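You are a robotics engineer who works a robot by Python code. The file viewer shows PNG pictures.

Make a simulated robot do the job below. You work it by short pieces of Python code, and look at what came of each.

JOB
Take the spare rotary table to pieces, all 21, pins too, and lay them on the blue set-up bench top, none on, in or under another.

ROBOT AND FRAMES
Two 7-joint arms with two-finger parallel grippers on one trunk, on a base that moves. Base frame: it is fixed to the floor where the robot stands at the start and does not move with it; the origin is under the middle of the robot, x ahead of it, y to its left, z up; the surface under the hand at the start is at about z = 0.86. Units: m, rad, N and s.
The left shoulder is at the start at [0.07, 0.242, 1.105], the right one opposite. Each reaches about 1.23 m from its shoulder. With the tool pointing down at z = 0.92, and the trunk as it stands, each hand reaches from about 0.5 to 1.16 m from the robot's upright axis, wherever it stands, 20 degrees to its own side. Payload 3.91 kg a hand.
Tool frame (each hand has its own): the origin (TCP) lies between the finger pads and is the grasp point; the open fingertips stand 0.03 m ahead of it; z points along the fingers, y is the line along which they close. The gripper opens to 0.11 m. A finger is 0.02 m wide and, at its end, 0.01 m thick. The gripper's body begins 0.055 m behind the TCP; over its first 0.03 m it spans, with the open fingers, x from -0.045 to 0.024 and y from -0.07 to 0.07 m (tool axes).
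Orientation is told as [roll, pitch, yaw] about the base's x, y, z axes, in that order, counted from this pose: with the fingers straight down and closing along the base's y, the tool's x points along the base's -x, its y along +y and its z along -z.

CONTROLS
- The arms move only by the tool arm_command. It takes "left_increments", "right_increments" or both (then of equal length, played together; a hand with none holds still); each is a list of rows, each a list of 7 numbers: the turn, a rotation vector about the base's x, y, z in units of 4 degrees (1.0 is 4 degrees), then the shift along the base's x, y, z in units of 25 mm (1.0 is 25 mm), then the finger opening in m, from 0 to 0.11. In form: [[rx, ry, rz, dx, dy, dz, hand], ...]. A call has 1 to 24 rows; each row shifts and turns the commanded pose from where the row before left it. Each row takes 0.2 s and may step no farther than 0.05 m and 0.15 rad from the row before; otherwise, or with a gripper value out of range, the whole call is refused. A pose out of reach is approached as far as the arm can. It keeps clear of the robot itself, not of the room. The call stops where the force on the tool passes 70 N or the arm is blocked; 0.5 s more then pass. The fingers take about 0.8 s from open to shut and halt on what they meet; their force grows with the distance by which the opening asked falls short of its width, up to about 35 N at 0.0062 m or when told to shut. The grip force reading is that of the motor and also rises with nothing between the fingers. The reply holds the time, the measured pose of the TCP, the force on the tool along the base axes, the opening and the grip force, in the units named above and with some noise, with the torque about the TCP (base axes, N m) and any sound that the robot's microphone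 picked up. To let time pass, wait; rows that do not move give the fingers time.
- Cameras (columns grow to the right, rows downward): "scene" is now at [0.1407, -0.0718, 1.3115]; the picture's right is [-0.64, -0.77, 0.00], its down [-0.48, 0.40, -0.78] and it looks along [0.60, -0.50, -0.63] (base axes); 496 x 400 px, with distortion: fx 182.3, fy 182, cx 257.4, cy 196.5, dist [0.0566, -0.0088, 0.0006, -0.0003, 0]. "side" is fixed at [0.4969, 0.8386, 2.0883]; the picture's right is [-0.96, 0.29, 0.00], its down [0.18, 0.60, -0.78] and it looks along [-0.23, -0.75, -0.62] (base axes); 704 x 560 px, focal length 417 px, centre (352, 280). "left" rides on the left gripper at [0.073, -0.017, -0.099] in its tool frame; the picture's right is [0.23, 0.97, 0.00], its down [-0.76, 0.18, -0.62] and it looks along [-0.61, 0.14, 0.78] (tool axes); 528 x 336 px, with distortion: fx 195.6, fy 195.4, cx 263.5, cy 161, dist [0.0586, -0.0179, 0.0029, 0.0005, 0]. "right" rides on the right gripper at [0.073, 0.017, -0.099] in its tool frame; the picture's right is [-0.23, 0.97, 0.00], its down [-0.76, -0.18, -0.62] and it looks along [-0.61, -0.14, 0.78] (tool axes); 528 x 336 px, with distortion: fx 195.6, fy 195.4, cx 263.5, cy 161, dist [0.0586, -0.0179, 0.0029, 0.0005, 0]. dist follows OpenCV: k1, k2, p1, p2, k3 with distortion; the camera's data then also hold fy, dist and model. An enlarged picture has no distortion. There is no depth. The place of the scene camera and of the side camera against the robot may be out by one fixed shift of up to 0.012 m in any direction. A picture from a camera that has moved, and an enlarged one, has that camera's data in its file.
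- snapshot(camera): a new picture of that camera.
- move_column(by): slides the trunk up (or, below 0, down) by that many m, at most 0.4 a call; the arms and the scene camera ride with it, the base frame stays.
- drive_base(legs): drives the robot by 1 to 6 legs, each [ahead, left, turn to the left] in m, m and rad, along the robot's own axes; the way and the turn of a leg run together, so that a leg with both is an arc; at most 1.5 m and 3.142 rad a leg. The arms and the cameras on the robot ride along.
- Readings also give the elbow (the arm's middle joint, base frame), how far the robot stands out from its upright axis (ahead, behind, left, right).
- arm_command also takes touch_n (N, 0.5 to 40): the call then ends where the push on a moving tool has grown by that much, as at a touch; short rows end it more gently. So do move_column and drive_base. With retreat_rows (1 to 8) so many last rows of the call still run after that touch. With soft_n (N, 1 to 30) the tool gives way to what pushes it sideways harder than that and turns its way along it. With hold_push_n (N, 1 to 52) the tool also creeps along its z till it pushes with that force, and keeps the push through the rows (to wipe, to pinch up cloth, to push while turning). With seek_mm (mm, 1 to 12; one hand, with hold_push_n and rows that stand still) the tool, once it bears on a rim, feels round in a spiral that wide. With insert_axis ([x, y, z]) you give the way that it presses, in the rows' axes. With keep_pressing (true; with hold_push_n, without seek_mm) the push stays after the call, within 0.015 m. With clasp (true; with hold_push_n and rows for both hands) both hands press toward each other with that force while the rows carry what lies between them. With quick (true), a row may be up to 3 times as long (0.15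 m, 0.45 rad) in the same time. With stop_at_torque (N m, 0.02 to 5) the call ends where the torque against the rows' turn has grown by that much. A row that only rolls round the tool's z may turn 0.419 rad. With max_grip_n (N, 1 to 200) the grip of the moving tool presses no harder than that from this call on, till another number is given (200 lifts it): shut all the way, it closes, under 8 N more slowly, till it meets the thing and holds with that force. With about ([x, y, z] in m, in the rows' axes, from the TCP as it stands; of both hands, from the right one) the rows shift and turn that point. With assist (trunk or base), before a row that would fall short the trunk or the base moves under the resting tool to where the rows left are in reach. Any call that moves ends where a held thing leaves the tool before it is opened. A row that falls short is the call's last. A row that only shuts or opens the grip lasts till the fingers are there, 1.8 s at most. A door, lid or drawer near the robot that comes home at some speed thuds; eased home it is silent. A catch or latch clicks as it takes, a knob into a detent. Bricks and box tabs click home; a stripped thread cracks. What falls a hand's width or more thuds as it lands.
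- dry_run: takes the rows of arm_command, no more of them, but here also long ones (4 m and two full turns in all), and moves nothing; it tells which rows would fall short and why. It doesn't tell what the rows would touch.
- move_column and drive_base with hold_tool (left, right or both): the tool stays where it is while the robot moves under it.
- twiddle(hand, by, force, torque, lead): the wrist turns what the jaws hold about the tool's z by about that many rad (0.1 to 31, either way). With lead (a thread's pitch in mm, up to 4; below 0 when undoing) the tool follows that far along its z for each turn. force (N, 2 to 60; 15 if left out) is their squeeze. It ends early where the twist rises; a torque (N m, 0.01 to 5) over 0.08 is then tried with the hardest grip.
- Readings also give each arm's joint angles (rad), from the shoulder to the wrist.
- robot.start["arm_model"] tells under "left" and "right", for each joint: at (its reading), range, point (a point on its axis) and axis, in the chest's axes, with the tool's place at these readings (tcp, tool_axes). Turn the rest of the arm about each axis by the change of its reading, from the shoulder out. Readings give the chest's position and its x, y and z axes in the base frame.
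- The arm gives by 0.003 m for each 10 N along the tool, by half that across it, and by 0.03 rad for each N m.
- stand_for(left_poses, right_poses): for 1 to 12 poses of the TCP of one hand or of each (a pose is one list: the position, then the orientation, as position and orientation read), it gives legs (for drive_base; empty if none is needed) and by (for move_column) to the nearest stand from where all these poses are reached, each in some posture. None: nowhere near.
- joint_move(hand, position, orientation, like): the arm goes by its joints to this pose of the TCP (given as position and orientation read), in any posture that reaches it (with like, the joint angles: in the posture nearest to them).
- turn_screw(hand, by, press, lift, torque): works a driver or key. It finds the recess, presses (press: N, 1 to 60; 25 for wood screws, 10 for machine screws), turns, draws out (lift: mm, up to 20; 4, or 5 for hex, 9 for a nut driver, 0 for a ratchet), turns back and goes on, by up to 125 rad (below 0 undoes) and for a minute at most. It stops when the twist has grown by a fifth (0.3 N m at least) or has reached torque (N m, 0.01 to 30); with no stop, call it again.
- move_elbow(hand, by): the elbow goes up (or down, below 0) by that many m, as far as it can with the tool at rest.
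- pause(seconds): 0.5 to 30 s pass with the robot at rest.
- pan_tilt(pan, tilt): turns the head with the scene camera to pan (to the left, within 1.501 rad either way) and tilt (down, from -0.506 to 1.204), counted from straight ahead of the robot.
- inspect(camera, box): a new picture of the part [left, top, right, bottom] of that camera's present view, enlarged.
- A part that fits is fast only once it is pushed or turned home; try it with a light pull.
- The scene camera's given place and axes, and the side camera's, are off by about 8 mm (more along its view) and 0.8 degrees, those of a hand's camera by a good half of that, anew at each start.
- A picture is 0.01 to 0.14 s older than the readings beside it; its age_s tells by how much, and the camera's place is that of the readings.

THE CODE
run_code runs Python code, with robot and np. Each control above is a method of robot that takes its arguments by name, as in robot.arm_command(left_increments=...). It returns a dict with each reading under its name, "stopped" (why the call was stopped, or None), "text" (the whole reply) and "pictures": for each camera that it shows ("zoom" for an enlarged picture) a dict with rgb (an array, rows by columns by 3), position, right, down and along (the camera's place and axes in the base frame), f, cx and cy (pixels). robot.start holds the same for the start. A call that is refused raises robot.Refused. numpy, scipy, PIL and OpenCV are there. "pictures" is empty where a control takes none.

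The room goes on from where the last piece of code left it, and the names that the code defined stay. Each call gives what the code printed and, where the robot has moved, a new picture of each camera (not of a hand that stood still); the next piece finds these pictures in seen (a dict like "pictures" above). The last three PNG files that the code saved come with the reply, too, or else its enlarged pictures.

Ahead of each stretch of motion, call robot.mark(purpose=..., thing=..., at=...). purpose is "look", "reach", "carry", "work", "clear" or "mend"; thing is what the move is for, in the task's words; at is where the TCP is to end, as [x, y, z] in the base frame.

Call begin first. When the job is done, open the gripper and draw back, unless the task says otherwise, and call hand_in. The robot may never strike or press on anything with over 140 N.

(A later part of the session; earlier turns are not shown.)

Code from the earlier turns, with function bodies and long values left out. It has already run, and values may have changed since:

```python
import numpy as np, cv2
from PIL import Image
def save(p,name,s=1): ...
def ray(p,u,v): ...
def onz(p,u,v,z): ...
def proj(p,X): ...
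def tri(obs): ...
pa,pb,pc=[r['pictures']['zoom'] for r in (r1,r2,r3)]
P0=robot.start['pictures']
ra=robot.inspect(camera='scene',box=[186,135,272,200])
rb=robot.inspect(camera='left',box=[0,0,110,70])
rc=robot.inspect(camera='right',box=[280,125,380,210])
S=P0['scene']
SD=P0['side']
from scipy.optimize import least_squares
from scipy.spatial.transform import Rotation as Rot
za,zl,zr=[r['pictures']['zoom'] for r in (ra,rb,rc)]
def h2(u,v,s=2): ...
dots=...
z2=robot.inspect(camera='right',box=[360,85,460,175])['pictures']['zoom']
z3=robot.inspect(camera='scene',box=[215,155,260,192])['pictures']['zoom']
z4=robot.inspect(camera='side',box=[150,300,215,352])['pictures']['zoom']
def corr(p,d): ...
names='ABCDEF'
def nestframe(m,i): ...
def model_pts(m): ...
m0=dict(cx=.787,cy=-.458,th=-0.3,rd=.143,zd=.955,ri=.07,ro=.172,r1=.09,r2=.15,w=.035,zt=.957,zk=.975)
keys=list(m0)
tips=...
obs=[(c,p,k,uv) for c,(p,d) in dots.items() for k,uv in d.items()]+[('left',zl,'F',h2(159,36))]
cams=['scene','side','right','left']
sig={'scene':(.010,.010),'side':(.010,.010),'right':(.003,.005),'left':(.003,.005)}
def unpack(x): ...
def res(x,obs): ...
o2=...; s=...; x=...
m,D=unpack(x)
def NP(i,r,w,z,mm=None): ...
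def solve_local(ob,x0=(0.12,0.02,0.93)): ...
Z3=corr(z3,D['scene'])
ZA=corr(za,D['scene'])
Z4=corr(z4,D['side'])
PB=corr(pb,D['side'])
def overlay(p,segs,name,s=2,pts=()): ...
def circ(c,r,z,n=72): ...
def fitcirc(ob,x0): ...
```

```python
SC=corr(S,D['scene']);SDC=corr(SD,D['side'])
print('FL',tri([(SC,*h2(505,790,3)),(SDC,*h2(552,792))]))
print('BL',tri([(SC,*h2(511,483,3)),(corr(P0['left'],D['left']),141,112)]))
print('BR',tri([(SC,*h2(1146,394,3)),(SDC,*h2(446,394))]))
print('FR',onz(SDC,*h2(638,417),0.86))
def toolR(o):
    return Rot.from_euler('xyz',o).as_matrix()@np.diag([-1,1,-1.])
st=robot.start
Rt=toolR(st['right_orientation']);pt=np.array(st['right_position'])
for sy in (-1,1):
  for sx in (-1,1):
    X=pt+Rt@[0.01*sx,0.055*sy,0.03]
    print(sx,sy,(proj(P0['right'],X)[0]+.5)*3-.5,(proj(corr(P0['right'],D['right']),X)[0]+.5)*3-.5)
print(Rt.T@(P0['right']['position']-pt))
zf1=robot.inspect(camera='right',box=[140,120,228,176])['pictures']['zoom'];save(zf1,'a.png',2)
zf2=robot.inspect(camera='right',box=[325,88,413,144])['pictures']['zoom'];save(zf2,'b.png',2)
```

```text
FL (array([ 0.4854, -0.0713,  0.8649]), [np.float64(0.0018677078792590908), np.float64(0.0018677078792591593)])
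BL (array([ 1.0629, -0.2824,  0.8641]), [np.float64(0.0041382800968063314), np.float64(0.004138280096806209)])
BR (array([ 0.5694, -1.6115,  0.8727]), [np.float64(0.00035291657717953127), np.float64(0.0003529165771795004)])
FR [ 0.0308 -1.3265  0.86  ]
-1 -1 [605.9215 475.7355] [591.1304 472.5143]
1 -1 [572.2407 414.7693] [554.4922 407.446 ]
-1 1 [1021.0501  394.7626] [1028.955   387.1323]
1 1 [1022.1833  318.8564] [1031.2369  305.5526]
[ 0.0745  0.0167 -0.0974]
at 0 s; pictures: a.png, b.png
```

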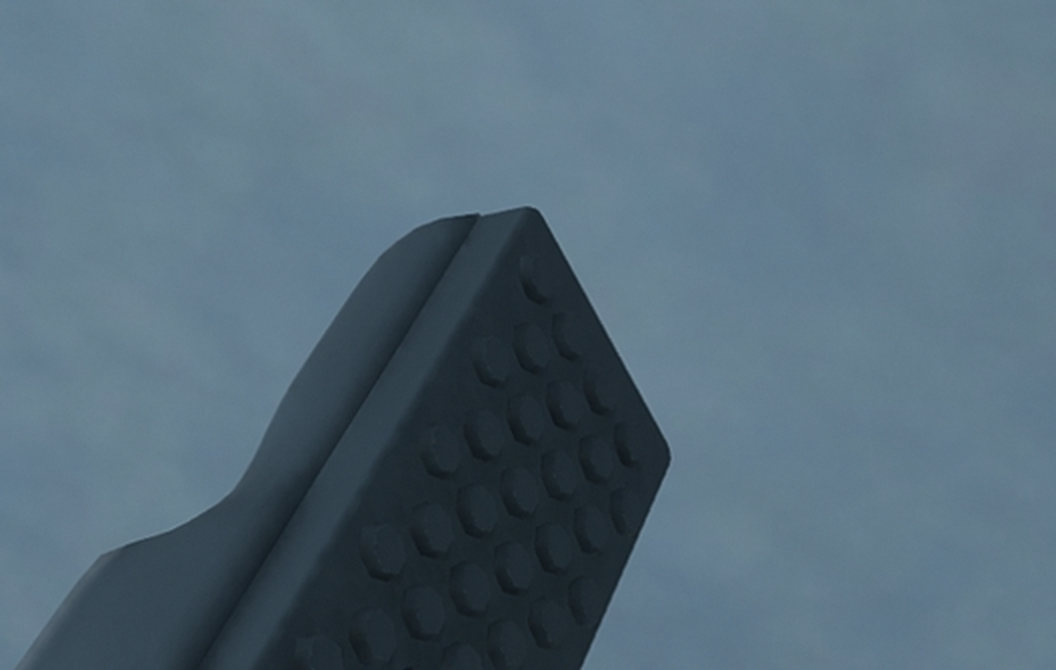

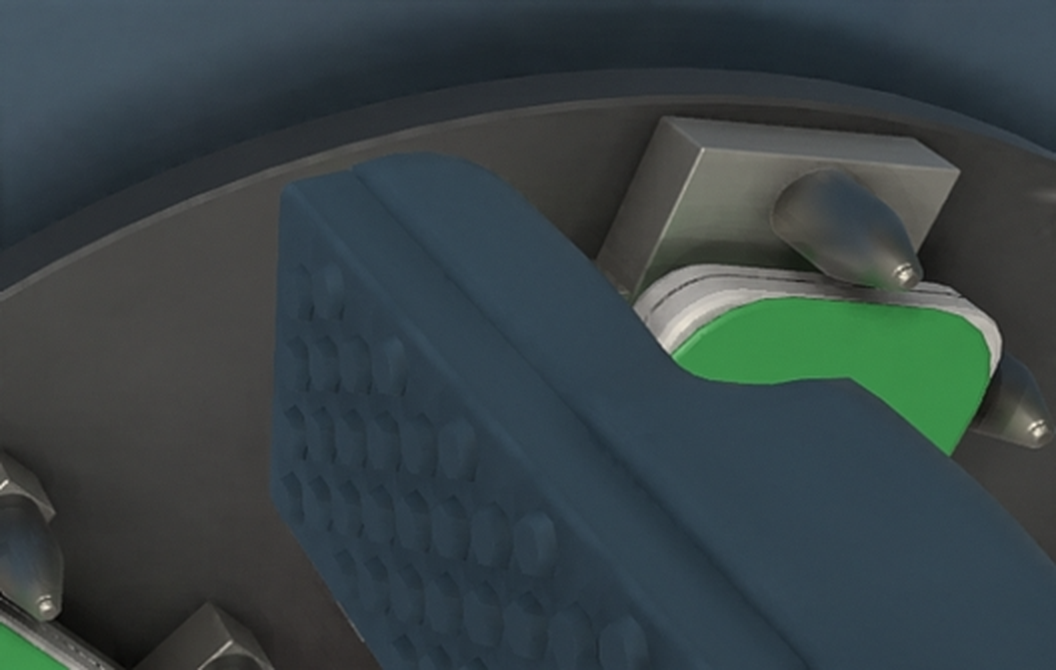

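```python
def corrc(p,d):
    # correction in the camera's own frame
    q=dict(p);B=np.stack([p['right'],p['down'],p['along']],1);U,_,Vt=np.linalg.svd(B);B=U@Vt
    B2=B@Rot.from_rotvec(d[3:6]).as_matrix()
    q['position']=np.array(p['position'])+B@d[:3];q['right'],q['down'],q['along']=B2.T
    return q
OB=list(o2)
FOB=[('right',zf1,pt+Rt@[0.01,-0.055,0.03],h2(535,204)),('right',zf1,pt+Rt@[-0.01,-0.055,0.03],h2(672,459)),
     ('right',zf2,pt+Rt@[0.01,0.055,0.03],h2(283,186)),('right',zf2,pt+Rt@[-0.01,0.055,0.03],h2(271,495))]
sig={'scene':(.010,.010),'side':(.010,.010),'right':(.004,.006),'left':(.004,.006)}
def res2(x,OB):
    m,D=unpack(x);P=model_pts(m);r=[];G={}
    for c,p,k,uv in OB: G.setdefault(id(p),[c,p,[],[]]);G[id(p)][2].append(P[k]);G[id(p)][3].append(uv)
    for c,p,X,uv in G.values():
        r+=list(((proj(corrc(p,D[c]),X)-np.array(uv))/p['f']/(0.0008 if c in('scene','side') else 0.002)).ravel())
    for c,p,X,uv in FOB: r+=list((proj(corrc(p,D[c]),X)[0]-uv)/p['f']/0.005)
    for c in cams: r+=list(D[c][:3]/sig[c][0])+list(D[c][3:]/sig[c][1])
    return np.array(r)
def refit():
    global x,m,D
    s=least_squares(res2,x,args=(OB,),loss='soft_l1');x=s.x;m,D=unpack(x)
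    print({k:round(float(v),4) for k,v in m.items()});print('right',D['right'],'rms',np.sqrt(np.mean(s.fun**2)),np.abs(s.fun).max())
    print('sd',np.sqrt(np.diag(np.linalg.inv(s.jac.T@s.jac)))[[0,1,2,10]])
    return s
x=np.r_[x[:12],np.zeros(24)];s=refit();print(s.fun[-32:-24])
BO=np.array([0.487,-0.073,0]);BY=np.radians(-20.0);BU=np.array([np.cos(BY),np.sin(BY),0]);BV=np.array([np.sin(BY),-np.cos(BY),0])
def B(u,v,z): return BO+u*BU+v*BV+[0,0,z]
def toB(X): d=np.array([X[0],X[1],0])-BO;return np.array([d@BU,d@BV])
print('dial in bench',toB([m['cx'],m['cy']]))
CMD={'right':dict(p=np.array(st['right_position']),yaw=0.0,g=0.11),'left':dict(p=np.array(st['left_position']),yaw=0.0,g=0.11)}
LAST=st
def plan(start,wps,rad=0.03,v=0.04,w=0.13,acc=0.016):
    # wps: (pos,yaw,opening). rounded corners, eased speed; returns sampled [x,y,z,yaw,g]
    K=v/w
    Q=[np.r_[start['p'],start['yaw']*K,start['g']]]+[np.r_[p,y*K,g] for p,y,g in wps]
    pts=[Q[0]]
    for i in range(1,len(Q)-1):
        a,b,c=Q[i-1],Q[i],Q[i+1];la=np.linalg.norm((b-a)[:3]);lc=np.linalg.norm((c-b)[:3])
        r=rad[i-1] if hasattr(rad,'__len__') else rad
        fa=min(r/max(la,1e-6),0.5 if i>1 else 0.9);fc=min(r/max(lc,1e-6),0.5 if i<len(Q)-2 else 0.9)
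        p0=b+(a-b)*fa;p2=b+(c-b)*fc
        for t in np.linspace(0,1,12): pts.append((1-t)**2*p0+2*t*(1-t)*b+t*t*p2)
    pts.append(Q[-1]);pts=np.array(pts)
    d=np.diff(pts,axis=0);ds=np.maximum(np.linalg.norm(d[:,:3],axis=1),np.abs(d[:,3]))+1e-9;sc=np.r_[0,np.cumsum(ds)];L=sc[-1]
    n=1
    while True:
        k=np.arange(n);sp=np.minimum(v,np.minimum(acc*(k+0.7),acc*(n-k-0.4)))
        if sp.sum()>=L: break
        n+=1
    ss=np.cumsum(sp)/sp.sum()*L
    out=np.stack([np.interp(ss,sc,pts[:,j]) for j in range(5)],1);out[:,3]/=K
    return out
def torows(start,out):
    prev=np.r_[start['p'],start['yaw']];rows=[]
    for o in out:
        d=o[:4]-prev;prev=o[:4]
        rows.append([0,0,float(np.degrees(d[3])/4)]+[float(a) for a in d[:3]/0.025]+[float(np.clip(o[4],0,0.11))])
    return rows
def brief(r,h='right'):
    print('t',r['time_s'],'pos',r[h+'_position'],'ori',r[h+'_orientation'],'F',r[h+'_force'],'T',r[h+'_wrist_torque'],'w',r[h+'_gripper_width'],'gf',r[h+'_grip_force'],'stop',r['stopped'],[l for l in r['text'].split('\n') if any(k in l.lower() for k in('sound','heard','short'))])
def sync(r,h):
    CMD[h]['p']=np.array(r[h+'_position']);y=r[h+'_orientation'][2];CMD[h]['yaw']=y+2*np.pi*np.round((CMD[h]['yaw']-y)/(2*np.pi))
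def send(rows,h='right',quiet=False,**kw):
    global LAST
    for i in range(0,len(rows),24):
        ch=rows[i:i+24]
        r=robot.arm_command(**{h+'_increments':ch},**kw);LAST=r
        a=np.array(ch);CMD[h]['p']=CMD[h]['p']+a[:,3:6].sum(0)*0.025;CMD[h]['yaw']+=np.radians(a[:,2].sum()*4);CMD[h]['g']=ch[-1][6]
        if r['stopped']: sync(r,h);break
    if not quiet: brief(r,h)
    return r
def go(wps,h='right',rad=0.03,v=0.04,w=0.13,acc=0.016,dry=False,**kw):
    rows=torows(CMD[h],plan(CMD[h],wps,rad,v,w,acc))
    if dry: return len(rows),robot.dry_run(**{h+'_increments':rows[:24]})['text']
    return send(rows,h,**kw)
def nyaw(i):
    a=m['th']-names.index(i)*np.pi/3
    while a<-np.radians(170): a+=np.pi
    return a
print([np.degrees(nyaw(i)) for i in names])
tgt=NP('D',0.118,0,1.03)
print(go([(tgt,nyaw('D'),0.075)],dry=True))
```

```text
{'cx': 0.7792, 'cy': -0.4644, 'th': -0.3143, 'rd': 0.1443, 'zd': 0.9464, 'ri': 0.0674, 'ro': 0.1687, 'r1': 0.0901, 'r2': 0.1461, 'w': 0.0338, 'zt': 0.951, 'zk': 0.9676}
right [-0.0005 -0.0002  0.0105  0.0034  0.0032 -0.0018] rms 0.5003652575050327 2.6137822474404184
sd [0.0023 0.0015 0.0041 0.0026]
[-0.1908 -0.0979  0.5019  0.3939 -0.1839 -1.1045 -0.0754  0.5723]
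dial in bench [0.4085 0.2678]
[np.float64(-18.00728970470876), np.float64(-78.00728970470875), np.float64(-138.00728970470874), np.float64(-18.00728970470875), np.float64(-78.00728970470875), np.float64(-138.0072897047088)]
(10, 'every row is in reach')
at 0 s; pictures: scene, side
```

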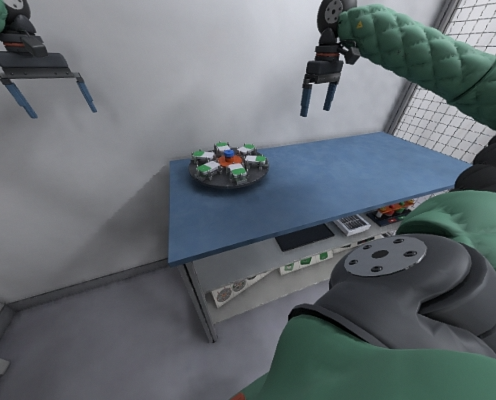

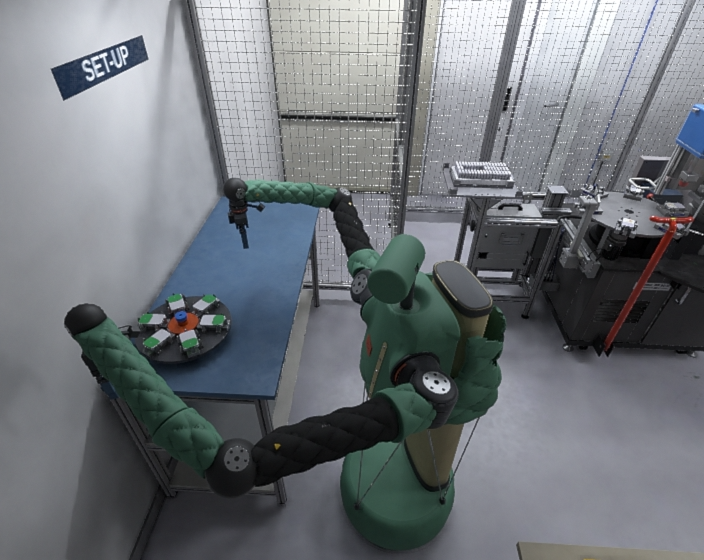

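```python
robot.mark(purpose='reach',thing='workpiece in the nearest nest',at=list(map(float,NP('D',0.118,0,0.964))))
r=go([(NP('D',0.118,0,1.02),nyaw('D'),0.075)])
print(r['text'])
def snap(cam='right'): 
    r=robot.snapshot(camera=cam);return r['pictures'][cam]
def zoom(cam,box): return robot.inspect(camera=cam,box=[int(b) for b in box])['pictures']['zoom']
p1=snap();z5=zoom('right',[132,40,396,208]);P=model_pts(m)
overlay(corrc(z5,D['right']),[],'a.png',2,list(P.values()))
```

```text
t 3.6 pos [0.6651, -0.4295, 1.0197] ori [0.003, 0.001, -0.312] F [-0.2, 0.1, -0.5] T [0.02, 0.04, 0.01] w 0.0751 gf 0.1 stop None []
time_s: 3.6
left_position: [0.8893, -0.0292, 1.1825]
left_orientation: [0.002, 0.003, 0.0]
left_force: [-0.3, -0.1, -0.7]
left_wrist_torque: [-0.01, 0.02, -0.02]
left_gripper_width: 0.1099
left_grip_force: 0.0
left_joint angles: [1.763, 0.265, -1.33, 1.225, -1.496, 1.901, -2.147]
left_elbow: [0.5904, 0.3495, 1.2111]
right_position: [0.6651, -0.4295, 1.0197]
right_orientation: [0.003, 0.001, -0.312]
right_force: [-0.2, 0.1, -0.5]
right_wrist_torque: [0.02, 0.04, 0.01]
right_gripper_width: 0.0751
right_grip_force: 0.1
right_joint angles: [-0.463, 2.206, 0.37, 2.011, -1.115, 1.19, -2.213]
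right_elbow: [0.2512, -0.6681, 1.3848]
right joints allow a turn about the tool's z of: [5.411, -0.873]
trunk travel left (down, up): [-0.55, 0.39]
robot x, y, heading: [0.0016, 0.0007, -0.001]
stands out: [0.953, 0.27, 0.439, 0.775]
chest position: [0.0116, -0.0043, 1.1049]
chest axes: [[1.0, 0.0001, -0.0097], [-0.0001, 1.0, 0.0031], [0.0097, -0.0031, 0.9999]]
head pan, tilt: [-0.689, 0.668]
at 4 s; pictures: scene, right, side, a.png
```

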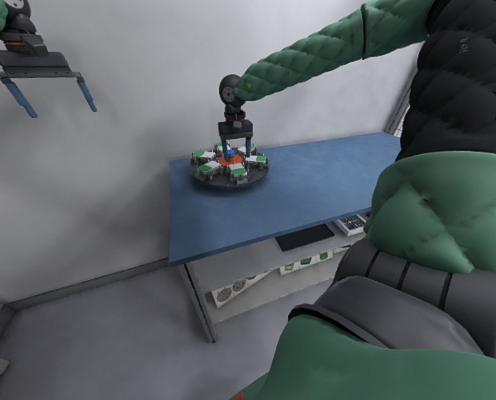

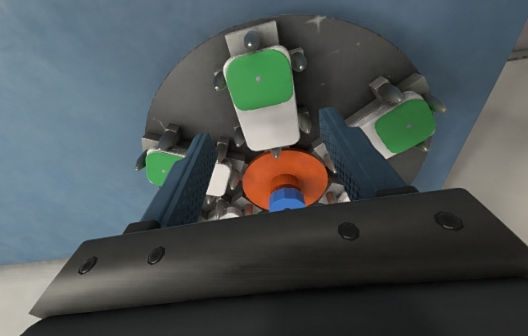

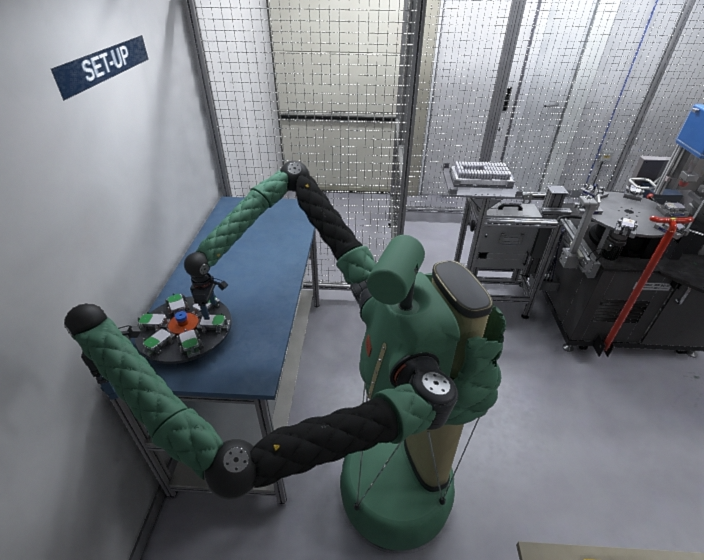

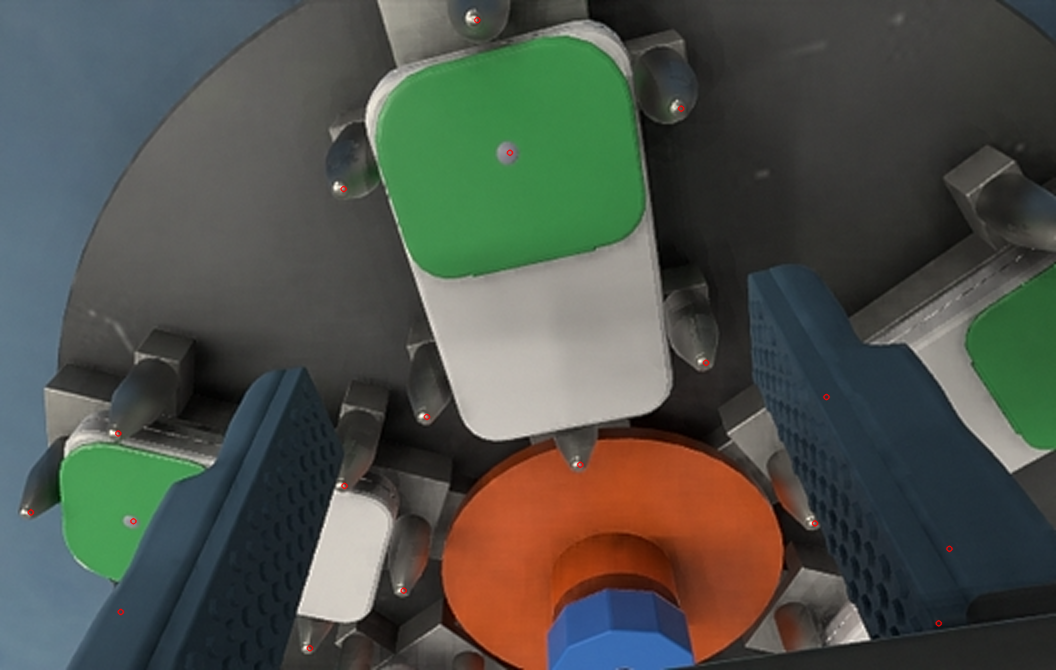

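```python
def addobs(c,p,uvs,s=2):
    P=model_pts(m);ks=list(P);pr=proj(corrc(p,D[c]),[P[k] for k in ks])
    for uv in uvs:
        uv=h2(*uv,s);dd=np.linalg.norm(pr-uv,axis=1);j=np.argmin(dd);OB.append((c,p,ks[j],uv))
addobs('right',z5,[(507,153),(474,19),(678,107),(340,187),(425,416),(704,363),(578,464),(116,433),(27,512),(342,485),(402,590),(308,648),(130,521),(811,522)])
Rt=toolR(r['right_orientation']);pt=np.array(r['right_position'])
FOB+=[('right',z5,pt+Rt@[0.01,-0.0375,0.03],h2(304,367)),('right',z5,pt+Rt@[0.01,0.0375,0.03],h2(749,274)),('right',z5,pt+Rt@[-0.01,0.0375,0.03],h2(751,378))]
s=refit();print(s.fun[-38:-24])
def loc(i,X):
    e,t=nestframe(m,names.index(i));d=X-[m['cx'],m['cy'],0];return np.array([d@e,d@t,X[2]])
Z5=corrc(z5,D['right'])
for uv in [(415,275),(657,250),(560,427),(490,40)]: print(loc('D',onz(Z5,*h2(*uv),m['zd']-0.002)))
def rrect(i,r0,L,W,z,rc=0.01):
    pts=[]
    for sx,sy,a0 in [(1,1,0),(-1,1,90),(-1,-1,180),(1,-1,270)]:
        for a in np.radians(np.linspace(a0,a0+90,7)): pts.append(NP(i,r0+sx*(L/2-rc)+rc*np.cos(a),sy*(W/2-rc)+rc*np.sin(a),z))
    return np.array(pts+pts[:1])
overlay(corrc(z3,D['scene']),[rrect('D',.118,.087,.054,m['zd']-0.001),rrect('D',.118,.087,.054,m['zd']-0.016)],'a.png',2)
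Z3=corrc(z3,D['scene']);ZA=corrc(za,D['scene'])
print('outer top',solve_local([(Z3,'D',-1,h2(478,567)),(Z3,'D',1,h2(696,522)),(ZA,'E',1,h2(176,518)),(ZA,'E',-1,h2(98,481))]))
print('outer bot',solve_local([(Z3,'D',-1,h2(480,628)),(Z3,'D',1,h2(696,585)),(ZA,'E',1,h2(180,553))]))
```

```text
{'cx': 0.7785, 'cy': -0.4648, 'th': -0.3147, 'rd': 0.144, 'zd': 0.9462, 'ri': 0.0672, 'ro': 0.1684, 'r1': 0.0899, 'r2': 0.1459, 'w': 0.0337, 'zt': 0.9507, 'zk': 0.9673}
right [-0.0007 -0.0004  0.011   0.0044  0.0031 -0.0017] rms 0.520860338171983 2.7487588699094814
sd [0.0005 0.0005 0.0026 0.0009]
[-0.2812  0.3199  0.4589  0.8698  0.3964 -0.8252  0.4632  0.9447  0.8145
 -0.8212 -2.2779 -0.1667 -1.0623 -0.1111]
[0.1224 0.0264 0.9442]
[ 0.1162 -0.027   0.9442]
[0.0751 0.0028 0.9442]
[ 0.1636 -0.0015  0.9442]
outer top (array([0.1751, 0.0206, 0.9225]), np.float64(0.9807143503468626))
outer bot (array([0.1758, 0.0207, 0.9096]), np.float64(0.3213124852872781))
at 4 s; pictures: a.png
```

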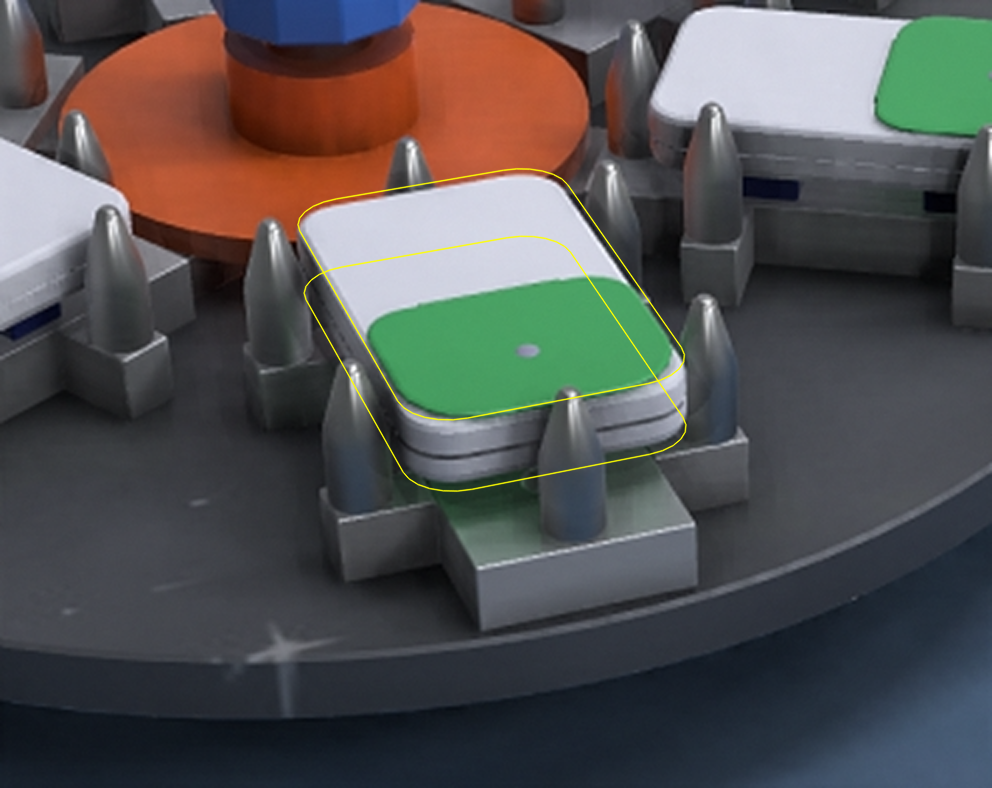

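```python
def grip(g,h='right',**kw): return send([[0,0,0,0,0,0,g]],h,**kw)
r=go([(NP('D',0.118,0,0.963),nyaw('D'),0.075)],v=0.025)
r=grip(0.0,max_grip_n=20)
robot.mark(purpose='carry',thing='first workpiece',at=list(map(float,B(0.08,0.27,0.892))))
r=go([(NP('D',0.118,0,1.0),nyaw('D'),0.0)],v=0.012,touch_n=15)
z=zoom('right',[132,40,396,208]);save(z,'a.png',2)
z=zoom('scene',[200,140,283,207]);save(z,'b.png',2)
```

```text
t 4.8 pos [0.6631, -0.4284, 0.9622] ori [0.001, 0.003, -0.312] F [1.4, -0.3, 0.3] T [-0.02, 0.02, 0.04] w 0.0751 gf 0.1 stop None []
t 6.4 pos [0.6634, -0.429, 0.9621] ori [0.004, 0.004, -0.318] F [0.5, 1.4, 0.3] T [0.02, -0.02, 0.02] w 0.0535 gf 20.6 stop None []
t 8.3 pos [0.6636, -0.4286, 1.0003] ori [0.004, 0.004, -0.318] F [0.1, -0.7, 0.0] T [0.0, -0.02, 0.01] w 0.0535 gf 20.3 stop None []
at 8 s; pictures: scene, right, side, a.png, b.png
```

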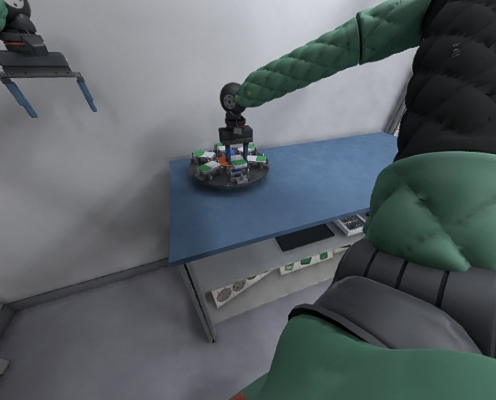

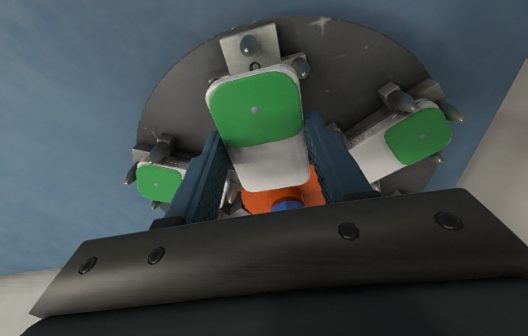

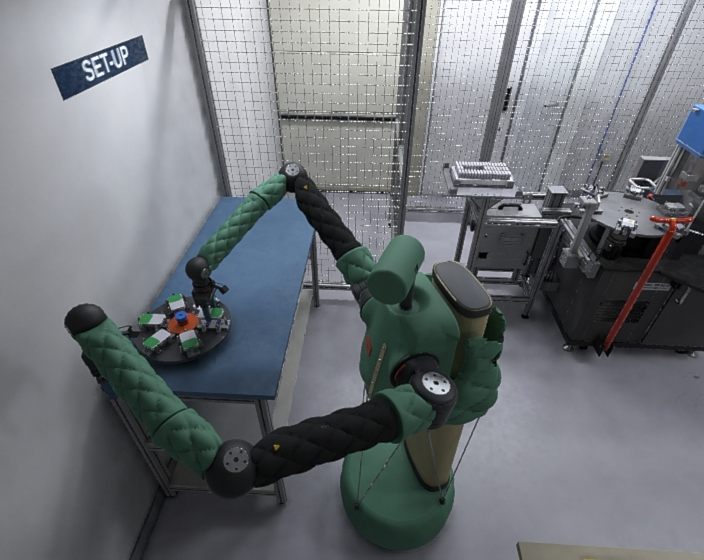

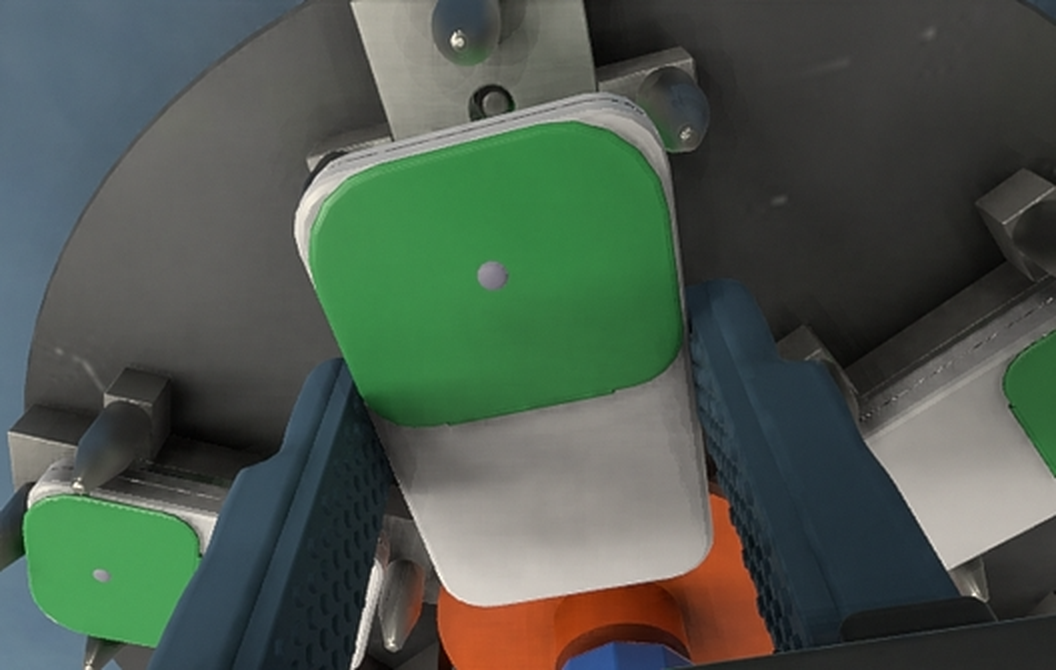

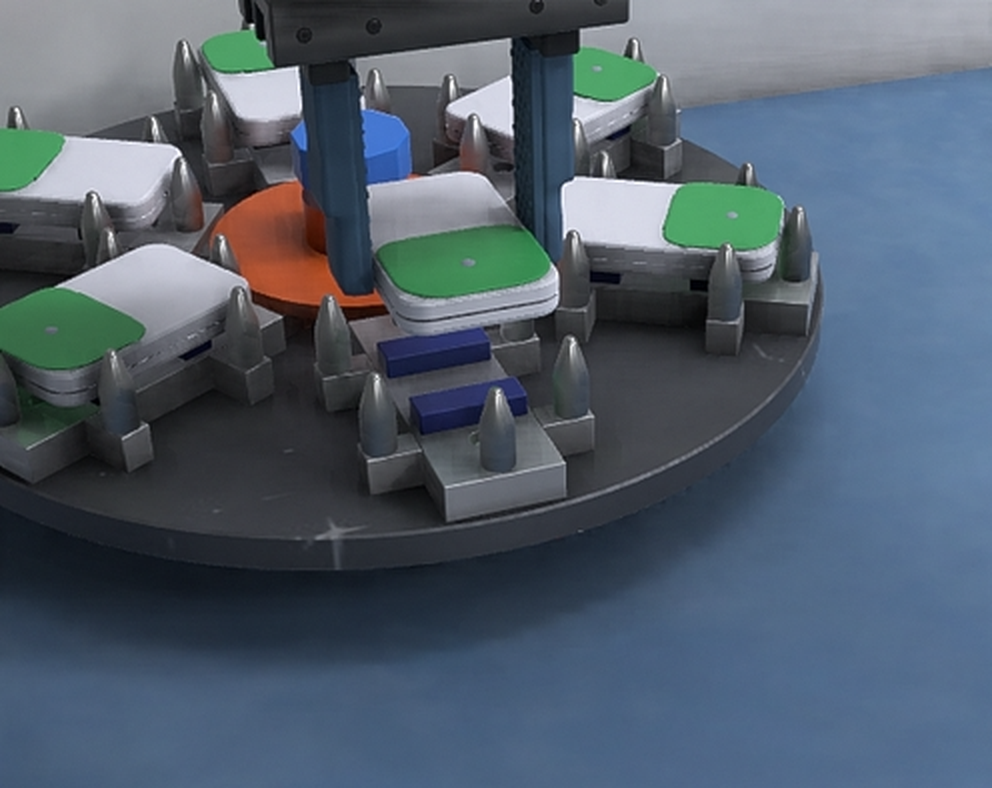

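```python
def down(dz,step=0.002,h='right',tn=4,**kw):
    n=int(np.ceil(abs(dz)/step));return send([[0,0,0,0,0,-dz/n/0.025,CMD[h]['g']]]*n,h,touch_n=tn,**kw)
slots={'F':0.075,'E':0.16,'D':0.245,'A':0.33,'C':0.415,'B':0.50};UP=0.09
robot.mark(purpose='carry',thing='first workpiece',at=list(map(float,B(UP,slots['D'],0.891))))
r=go([(B(UP+0.03,slots['D'],1.0),BY,0.0),(B(UP,slots['D'],0.903),BY,0.0)],rad=0.06)
r=down(0.022)
print(r['text'])
```

```text
t 10.7 pos [0.4853, -0.3354, 0.9034] ori [0.003, 0.006, -0.346] F [-0.3, 0.0, -0.5] T [0.04, 0.0, 0.01] w 0.0535 gf 20.9 stop None []
t 12.9 pos [0.4851, -0.3359, 0.8913] ori [0.003, 0.006, -0.346] F [-0.6, 0.0, -0.5] T [-0.05, -0.01, 0.02] w 0.0535 gf 20.3 stop stopped in row 8 (right hand): the force on the tool changed by as much as was asked; the commanded pose now lies on the row's line, as far along as the tool got []
time_s: 12.9
left_position: [0.8895, -0.0295, 1.1824]
left_orientation: [0.003, 0.003, 0.0]
left_force: [0.6, -0.1, -1.3]
left_wrist_torque: [0.02, -0.02, 0.01]
left_gripper_width: 0.1099
left_grip_force: 0.0
left_joint angles: [1.763, 0.264, -1.332, 1.222, -1.496, 1.901, -2.149]
left_elbow: [0.5906, 0.3488, 1.2154]
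right_position: [0.4851, -0.3359, 0.8913]
right_orientation: [0.003, 0.006, -0.346]
right_force: [-0.6, 0.0, -0.5]
right_wrist_torque: [-0.05, -0.01, 0.02]
right_gripper_width: 0.0535
right_grip_force: 20.3
right_joint angles: [-0.483, 2.196, 0.234, 2.466, -1.45, 0.944, -1.709]
right_elbow: [0.2476, -0.6773, 1.3756]
right joints allow a turn about the tool's z of: [4.712, -1.222]
trunk travel left (down, up): [-0.55, 0.39]
robot x, y, heading: [0.0016, 0.0007, -0.001]
stands out: [0.953, 0.27, 0.438, 0.778]
chest position: [0.0111, -0.0033, 1.1044]
chest axes: [[1.0, 0.0, -0.0092], [0.0, 1.0, 0.003], [0.0092, -0.003, 1.0]]
head pan, tilt: [-0.689, 0.668]
stopped in row 8 (right hand): the force on the tool changed by as much as was asked; the commanded pose now lies on the row's line, as far along as the tool got
at 13 s; pictures: scene, right, side
```

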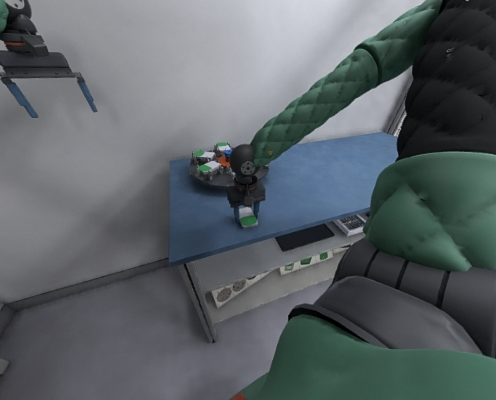

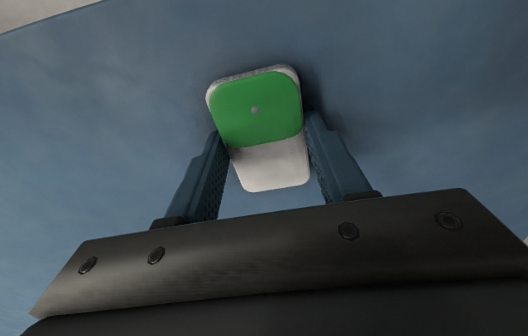

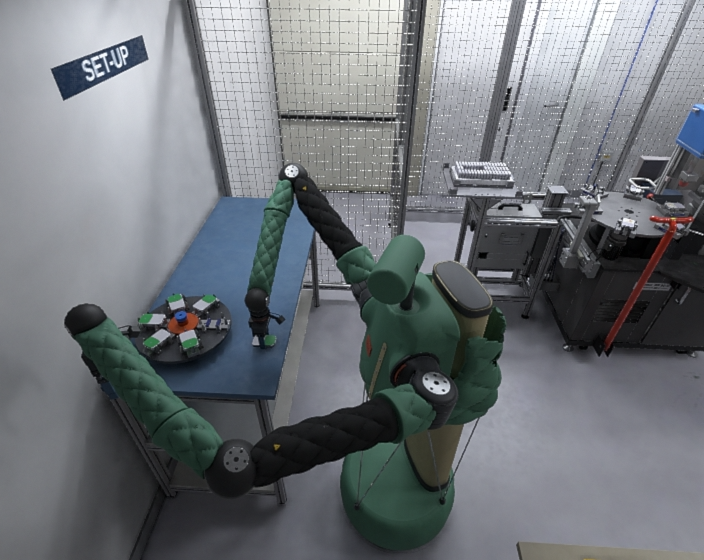

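```python
z=zoom('side',[185,305,245,352]);save(z,'b.png',1)
def nyaw_near(i,ref):
    a=nyaw(i);return a
robot.mark(purpose='clear',thing='first workpiece',at=list(map(float,B(UP,slots['D'],0.95))))
r=grip(0.075)
robot.mark(purpose='reach',thing='second workpiece',at=list(map(float,NP('E',0.118,0,0.963))))
r=go([(B(UP+0.01,slots['D'],1.03),BY-0.15,0.075),(NP('E',0.118,0,1.03),nyaw('E'),0.075),(NP('E',0.118,0,1.01),nyaw('E'),0.075)],rad=[0.08,0.02])
z6=zoom('right',[100,10,428,218]);P=model_pts(m)
overlay(corrc(z6,D['right']),[],'a.png',2,list(P.values()))
```

```text
t 13.4 pos [0.4855, -0.333, 0.8906] ori [0.0, -0.002, -0.348] F [0.0, -0.1, 0.4] T [0.0, 0.01, 0.0] w 0.0753 gf 0.0 stop None []
t 16.4 pos [0.7542, -0.348, 1.0097] ori [0.001, 0.007, -1.371] F [-0.2, -0.1, 0.4] T [0.01, -0.02, 0.01] w 0.0753 gf 0.1 stop None []
at 16 s; pictures: scene, right, side, b.png, a.png
```

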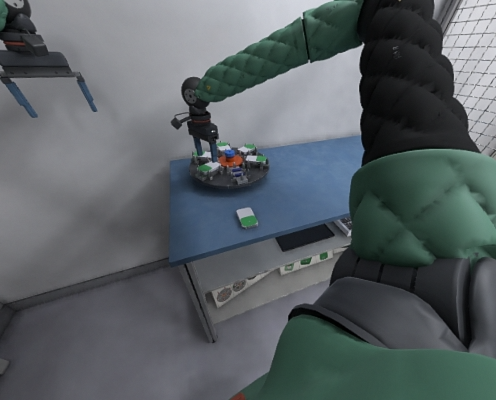

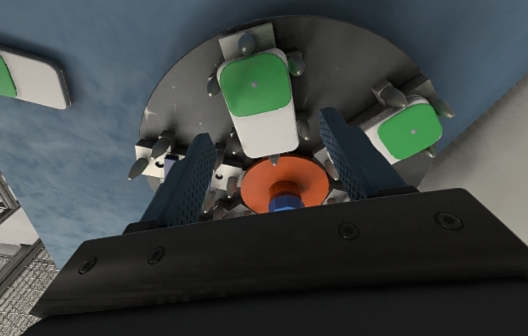

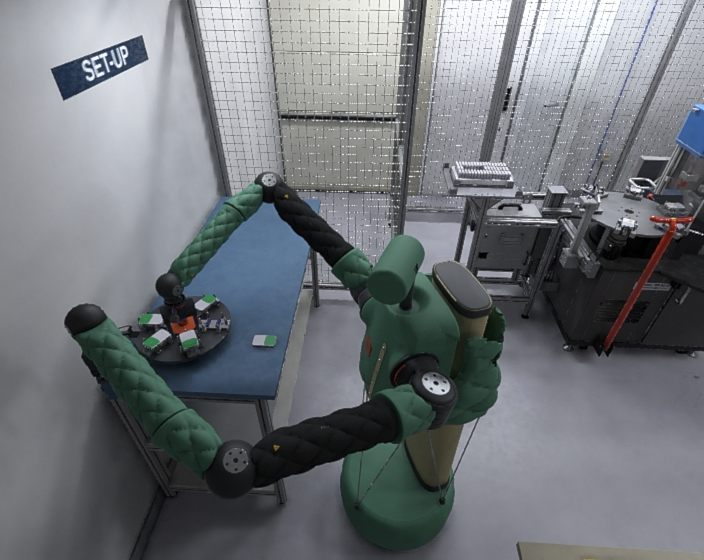

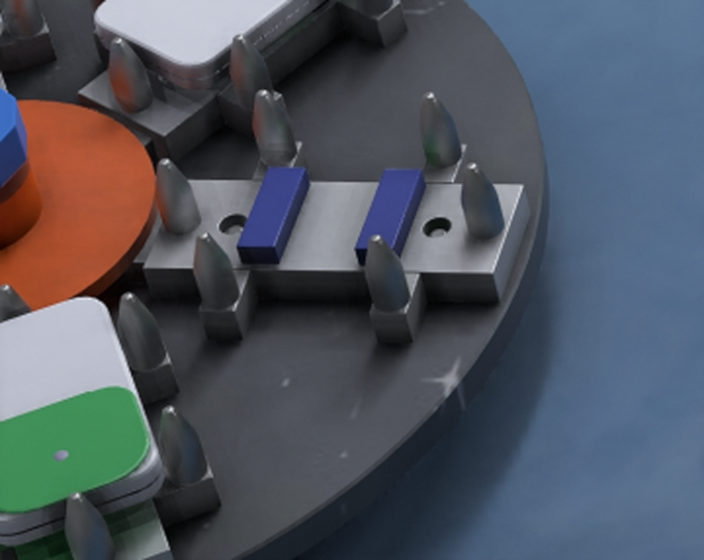

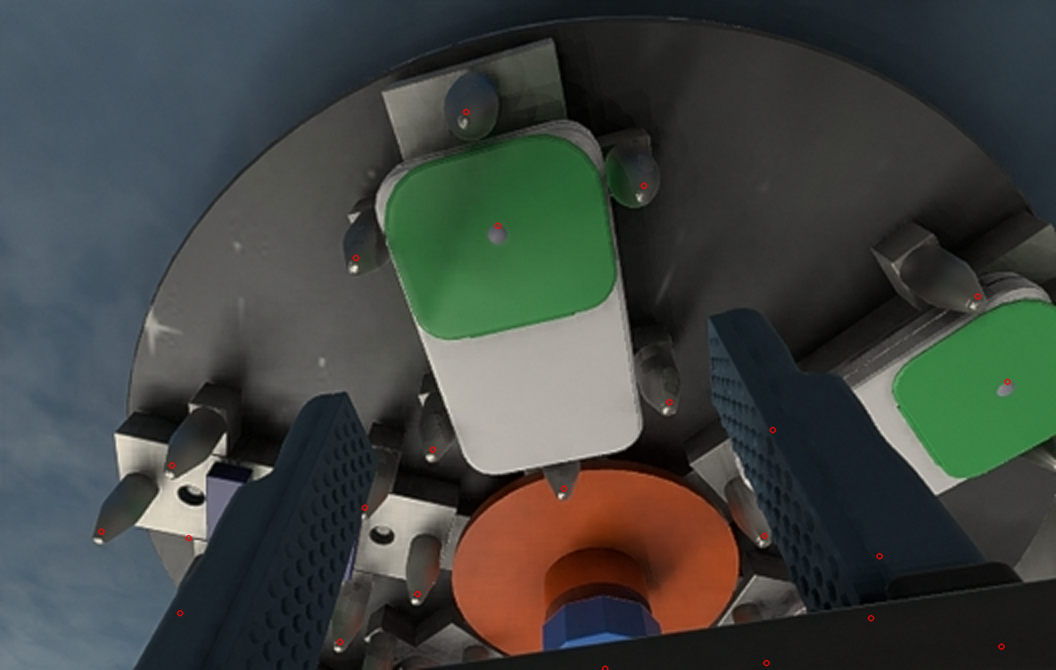

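```python
rr=robot.inspect(camera='right',box=[100,10,428,218]);z7=rr['pictures']['zoom']
print(z6['position'],z6['along'],z7['position'],z7['along']);print(rr.keys())
addobs('right',z7,[(498,235),(463,120),(642,195),(354,267),(431,456),(668,410),(563,495),(171,473),(99,539),(363,514),(416,601),(339,648),(762,542),(975,305),(1005,390)])
overlay(corrc(z7,D['right']),[],'a.png',2,list(P.values()))
s=refit()
```

```text
[ 0.7576 -0.2736  1.1103] [-0.0191 -0.6175 -0.7863] [ 0.7576 -0.2736  1.1103] [-0.0191 -0.6175 -0.7863]
dict_keys(['stopped', 'text', '1.64 times; it has an f, cx and cy of its own', 'pictures'])
{'cx': 0.7766, 'cy': -0.4655, 'th': -0.3145, 'rd': 0.1438, 'zd': 0.9489, 'ri': 0.0671, 'ro': 0.1684, 'r1': 0.0898, 'r2': 0.1458, 'w': 0.0337, 'zt': 0.9534, 'zk': 0.97}
right [-0.0026 -0.0001  0.009   0.004   0.0055 -0.0019] rms 0.6994836971826445 3.885494307322015
sd [0.0002 0.0002 0.0021 0.0007]
at 16 s; pictures: a.png
```

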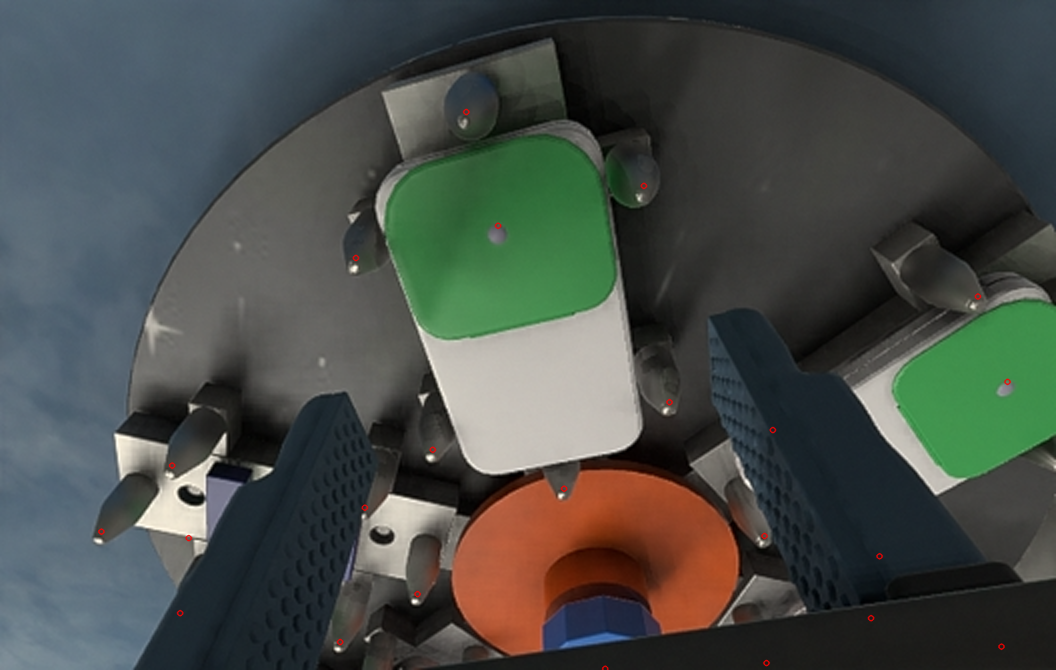

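```python
RD=[(zr,st['right_position'],st['right_orientation']),(z5,[0.6651,-0.4295,1.0197],[0.003,0.001,-0.312]),(z7,LAST['right_position'],LAST['right_orientation'])]
for p,pos,ori in RD:
    R=toolR(ori);print(R.T@(p['position']-pos),R.T@p['right'],R.T@p['along'])
sn=robot.snapshot(camera='right');print(sn['text']);print(sn['pictures']['right']['position'],seen['right']['position'])
print(LAST['text'])
```

```text
[ 0.0745  0.0167 -0.0974] [-0.2283  0.9735 -0.0014] [-0.6074 -0.1414  0.7817]
[ 0.0752  0.0179 -0.1001] [-0.2268  0.974   0.0027] [-0.6062 -0.1433  0.7824]
[ 0.0729  0.0182 -0.1001] [-0.2266  0.974   0.0011] [-0.6069 -0.1421  0.7819]
taken
[ 0.7576 -0.2736  1.1103] [ 0.7576 -0.2736  1.1103]
time_s: 16.4
left_position: [0.8895, -0.0286, 1.182]
left_orientation: [0.002, 0.003, 0.0]
left_force: [0.0, -0.5, 0.0]
left_wrist_torque: [0.0, -0.01, 0.01]
left_gripper_width: 0.1099
left_grip_force: 0.1
left_joint angles: [1.765, 0.265, -1.33, 1.229, -1.496, 1.901, -2.145]
left_elbow: [0.5883, 0.3465, 1.2176]
right_position: [0.7542, -0.348, 1.0097]
right_orientation: [0.001, 0.007, -1.371]
right_force: [-0.2, -0.1, 0.4]
right_wrist_torque: [0.01, -0.02, 0.01]
right_gripper_width: 0.0753
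right_grip_force: 0.1
right_joint angles: [-0.726, 2.347, 0.606, 1.847, -1.08, 1.176, -1.098]
right_elbow: [0.3548, -0.614, 1.3809]
right joints allow a turn about the tool's z of: [4.189, -1.92]
trunk travel left (down, up): [-0.55, 0.39]
robot x, y, heading: [0.0016, 0.0007, -0.001]
stands out: [0.953, 0.27, 0.44, 0.718]
chest position: [0.0112, -0.0022, 1.1036]
chest axes: [[0.9999, 0.0002, -0.0104], [-0.0002, 1.0, 0.0026], [0.0104, -0.0026, 0.9999]]
head pan, tilt: [-0.689, 0.668]
at 16 s; pictures: none, as the robot has not moved
```

```python
C0=np.array([0.073,0.017,-0.099])
_r=np.array([-0.2272,0.9738,0.0]);_a=np.array([-0.6068,-0.1416,0.7821]);_a/=np.linalg.norm(_a);_r-=_a*(_a@_r);_r/=np.linalg.norm(_r)
MC=np.stack([_r,np.cross(_a,_r),_a],1)   # camera axes in tool frame
def camtool(p):
    Bc=np.stack([p['right'],p['down'],p['along']],1);U,_,Vt=np.linalg.svd(Bc);R=U@Vt@MC.T
    return np.array(p['position'])-R@C0,R
def fo(p,loc_,uv):
    t,R=camtool(p);return ('right',p,t+R@np.array(loc_),uv)
FOB=[fo(zf1,[0.01,-0.055,0.03],h2(535,204)),fo(zf1,[-0.01,-0.055,0.03],h2(672,459)),fo(zf2,[0.01,0.055,0.03],h2(283,186)),fo(zf2,[-0.01,0.055,0.03],h2(271,495)),
 fo(z5,[0.01,-0.0375,0.03],h2(304,367)),fo(z5,[0.01,0.0375,0.03],h2(749,274)),fo(z5,[-0.01,0.0375,0.03],h2(751,378)),
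 fo(z7,[0.01,-0.03765,0.03],h2(346,392)),fo(z7,[-0.01,-0.03765,0.03],h2(377,466)),fo(z7,[0.01,0.03765,0.03],h2(709,318))]
s=refit();print(s.fun[-44:-24])
for p,pos,ori in RD: print(camtool(p)[0]-pos)
```

```text
{'cx': 0.7768, 'cy': -0.4654, 'th': -0.3176, 'rd': 0.1441, 'zd': 0.9454, 'ri': 0.0673, 'ro': 0.1687, 'r1': 0.0899, 'r2': 0.1461, 'w': 0.0338, 'zt': 0.9499, 'zk': 0.9665}
right [-0.0019 -0.0022  0.0111  0.005   0.004   0.    ] rms 0.6705313264156016 2.7718125580766935
sd [0.0002 0.0002 0.002  0.0006]
[ 0.707   0.2786  1.3313  0.8113  1.1093 -0.7939  1.1167  0.9202  1.5183
 -0.1718  0.5531 -0.2899  1.5842  0.2013  1.3973 -0.281   2.3084 -0.333
  0.3813 -0.9721]
[-0.0014 -0.0003 -0.0015]
[-0.002   0.0013  0.0011]
[0.0011 0.0002 0.0011]
at 16 s; pictures: none, as the robot has not moved
```

```python
def pkey(p): return tuple(np.round(p['position'],4))
def res3(x,OB,PK):
    m,D=unpack(x);P=model_pts(m);r=[];G={};E=x[36:].reshape(-1,6)
    for c,p,k,uv in OB: G.setdefault(id(p),[c,p,[],[]]);G[id(p)][2].append(P[k]);G[id(p)][3].append(uv)
    for c,p,X,uv in G.values():
        q=corrc(p,D[c])
        if c=='right': q=corr(q,E[PK.index(pkey(p))])
        r+=list(((proj(q,X)-np.array(uv))/p['f']/(0.0008 if c in('scene','side') else 0.002)).ravel())
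    for c,p,X,uv in FOB: r+=list((proj(corrc(p,D[c]),X)[0]-uv)/p['f']/0.004)
    for c in cams: r+=list(D[c][:3]/sig[c][0])+list(D[c][3:]/sig[c][1])
    r+=list((E/[.0012,.0012,.0012,.002,.002,.002]).ravel())
    return np.array(r)
def refit():
    global x,m,D,PE
    PK=[]
    for c,p,k,uv in OB:
        if c=='right' and pkey(p) not in PK: PK.append(pkey(p))
    x=np.r_[x,np.zeros(36+6*len(PK)-len(x))]
    s=least_squares(res3,x,args=(OB,PK),loss='soft_l1');x=s.x;m,D=unpack(x);PE=dict(zip(PK,x[36:].reshape(-1,6)))
    print({k:round(float(v),4) for k,v in m.items()});print('right',D['right'],'rms',np.sqrt(np.mean(s.fun**2)),np.abs(s.fun).max())
    print(x[36:].reshape(-1,6));return s
s=refit();print(s.fun[-62:-42])
for p,pos,ori in RD: print('true tcp - reading',camtool(p)[0]+PE[pkey(p)][:3]-pos)
```

```text
{'cx': 0.7777, 'cy': -0.4647, 'th': -0.3149, 'rd': 0.144, 'zd': 0.9451, 'ri': 0.0672, 'ro': 0.1686, 'r1': 0.0899, 'r2': 0.1459, 'w': 0.0338, 'zt': 0.9497, 'zk': 0.9662}
right [-0.0012 -0.0024  0.0113  0.0039  0.0045 -0.001 ] rms 0.5027432150095359 2.818640448947208
[[ 0.0004 -0.0002  0.0001 -0.0002 -0.      0.    ]
 [ 0.0003 -0.0003  0.0006  0.0001 -0.0005 -0.0001]
 [-0.0002  0.0004 -0.0008  0.0008 -0.0002 -0.0001]]
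[-0.7198  0.3707  0.1885  1.0646  0.0129 -0.774   0.0881  1.3915  0.3288
 -0.1644 -0.7212 -0.1786  0.6453  0.4593  0.1772 -0.3011  1.4359 -0.3385
 -0.9355 -1.031 ]
true tcp - reading [-0.0011 -0.0004 -0.0015]
true tcp - reading [-0.0017  0.0011  0.0016]
true tcp - reading [0.0009 0.0006 0.0003]
at 16 s; pictures: none, as the robot has not moved
```

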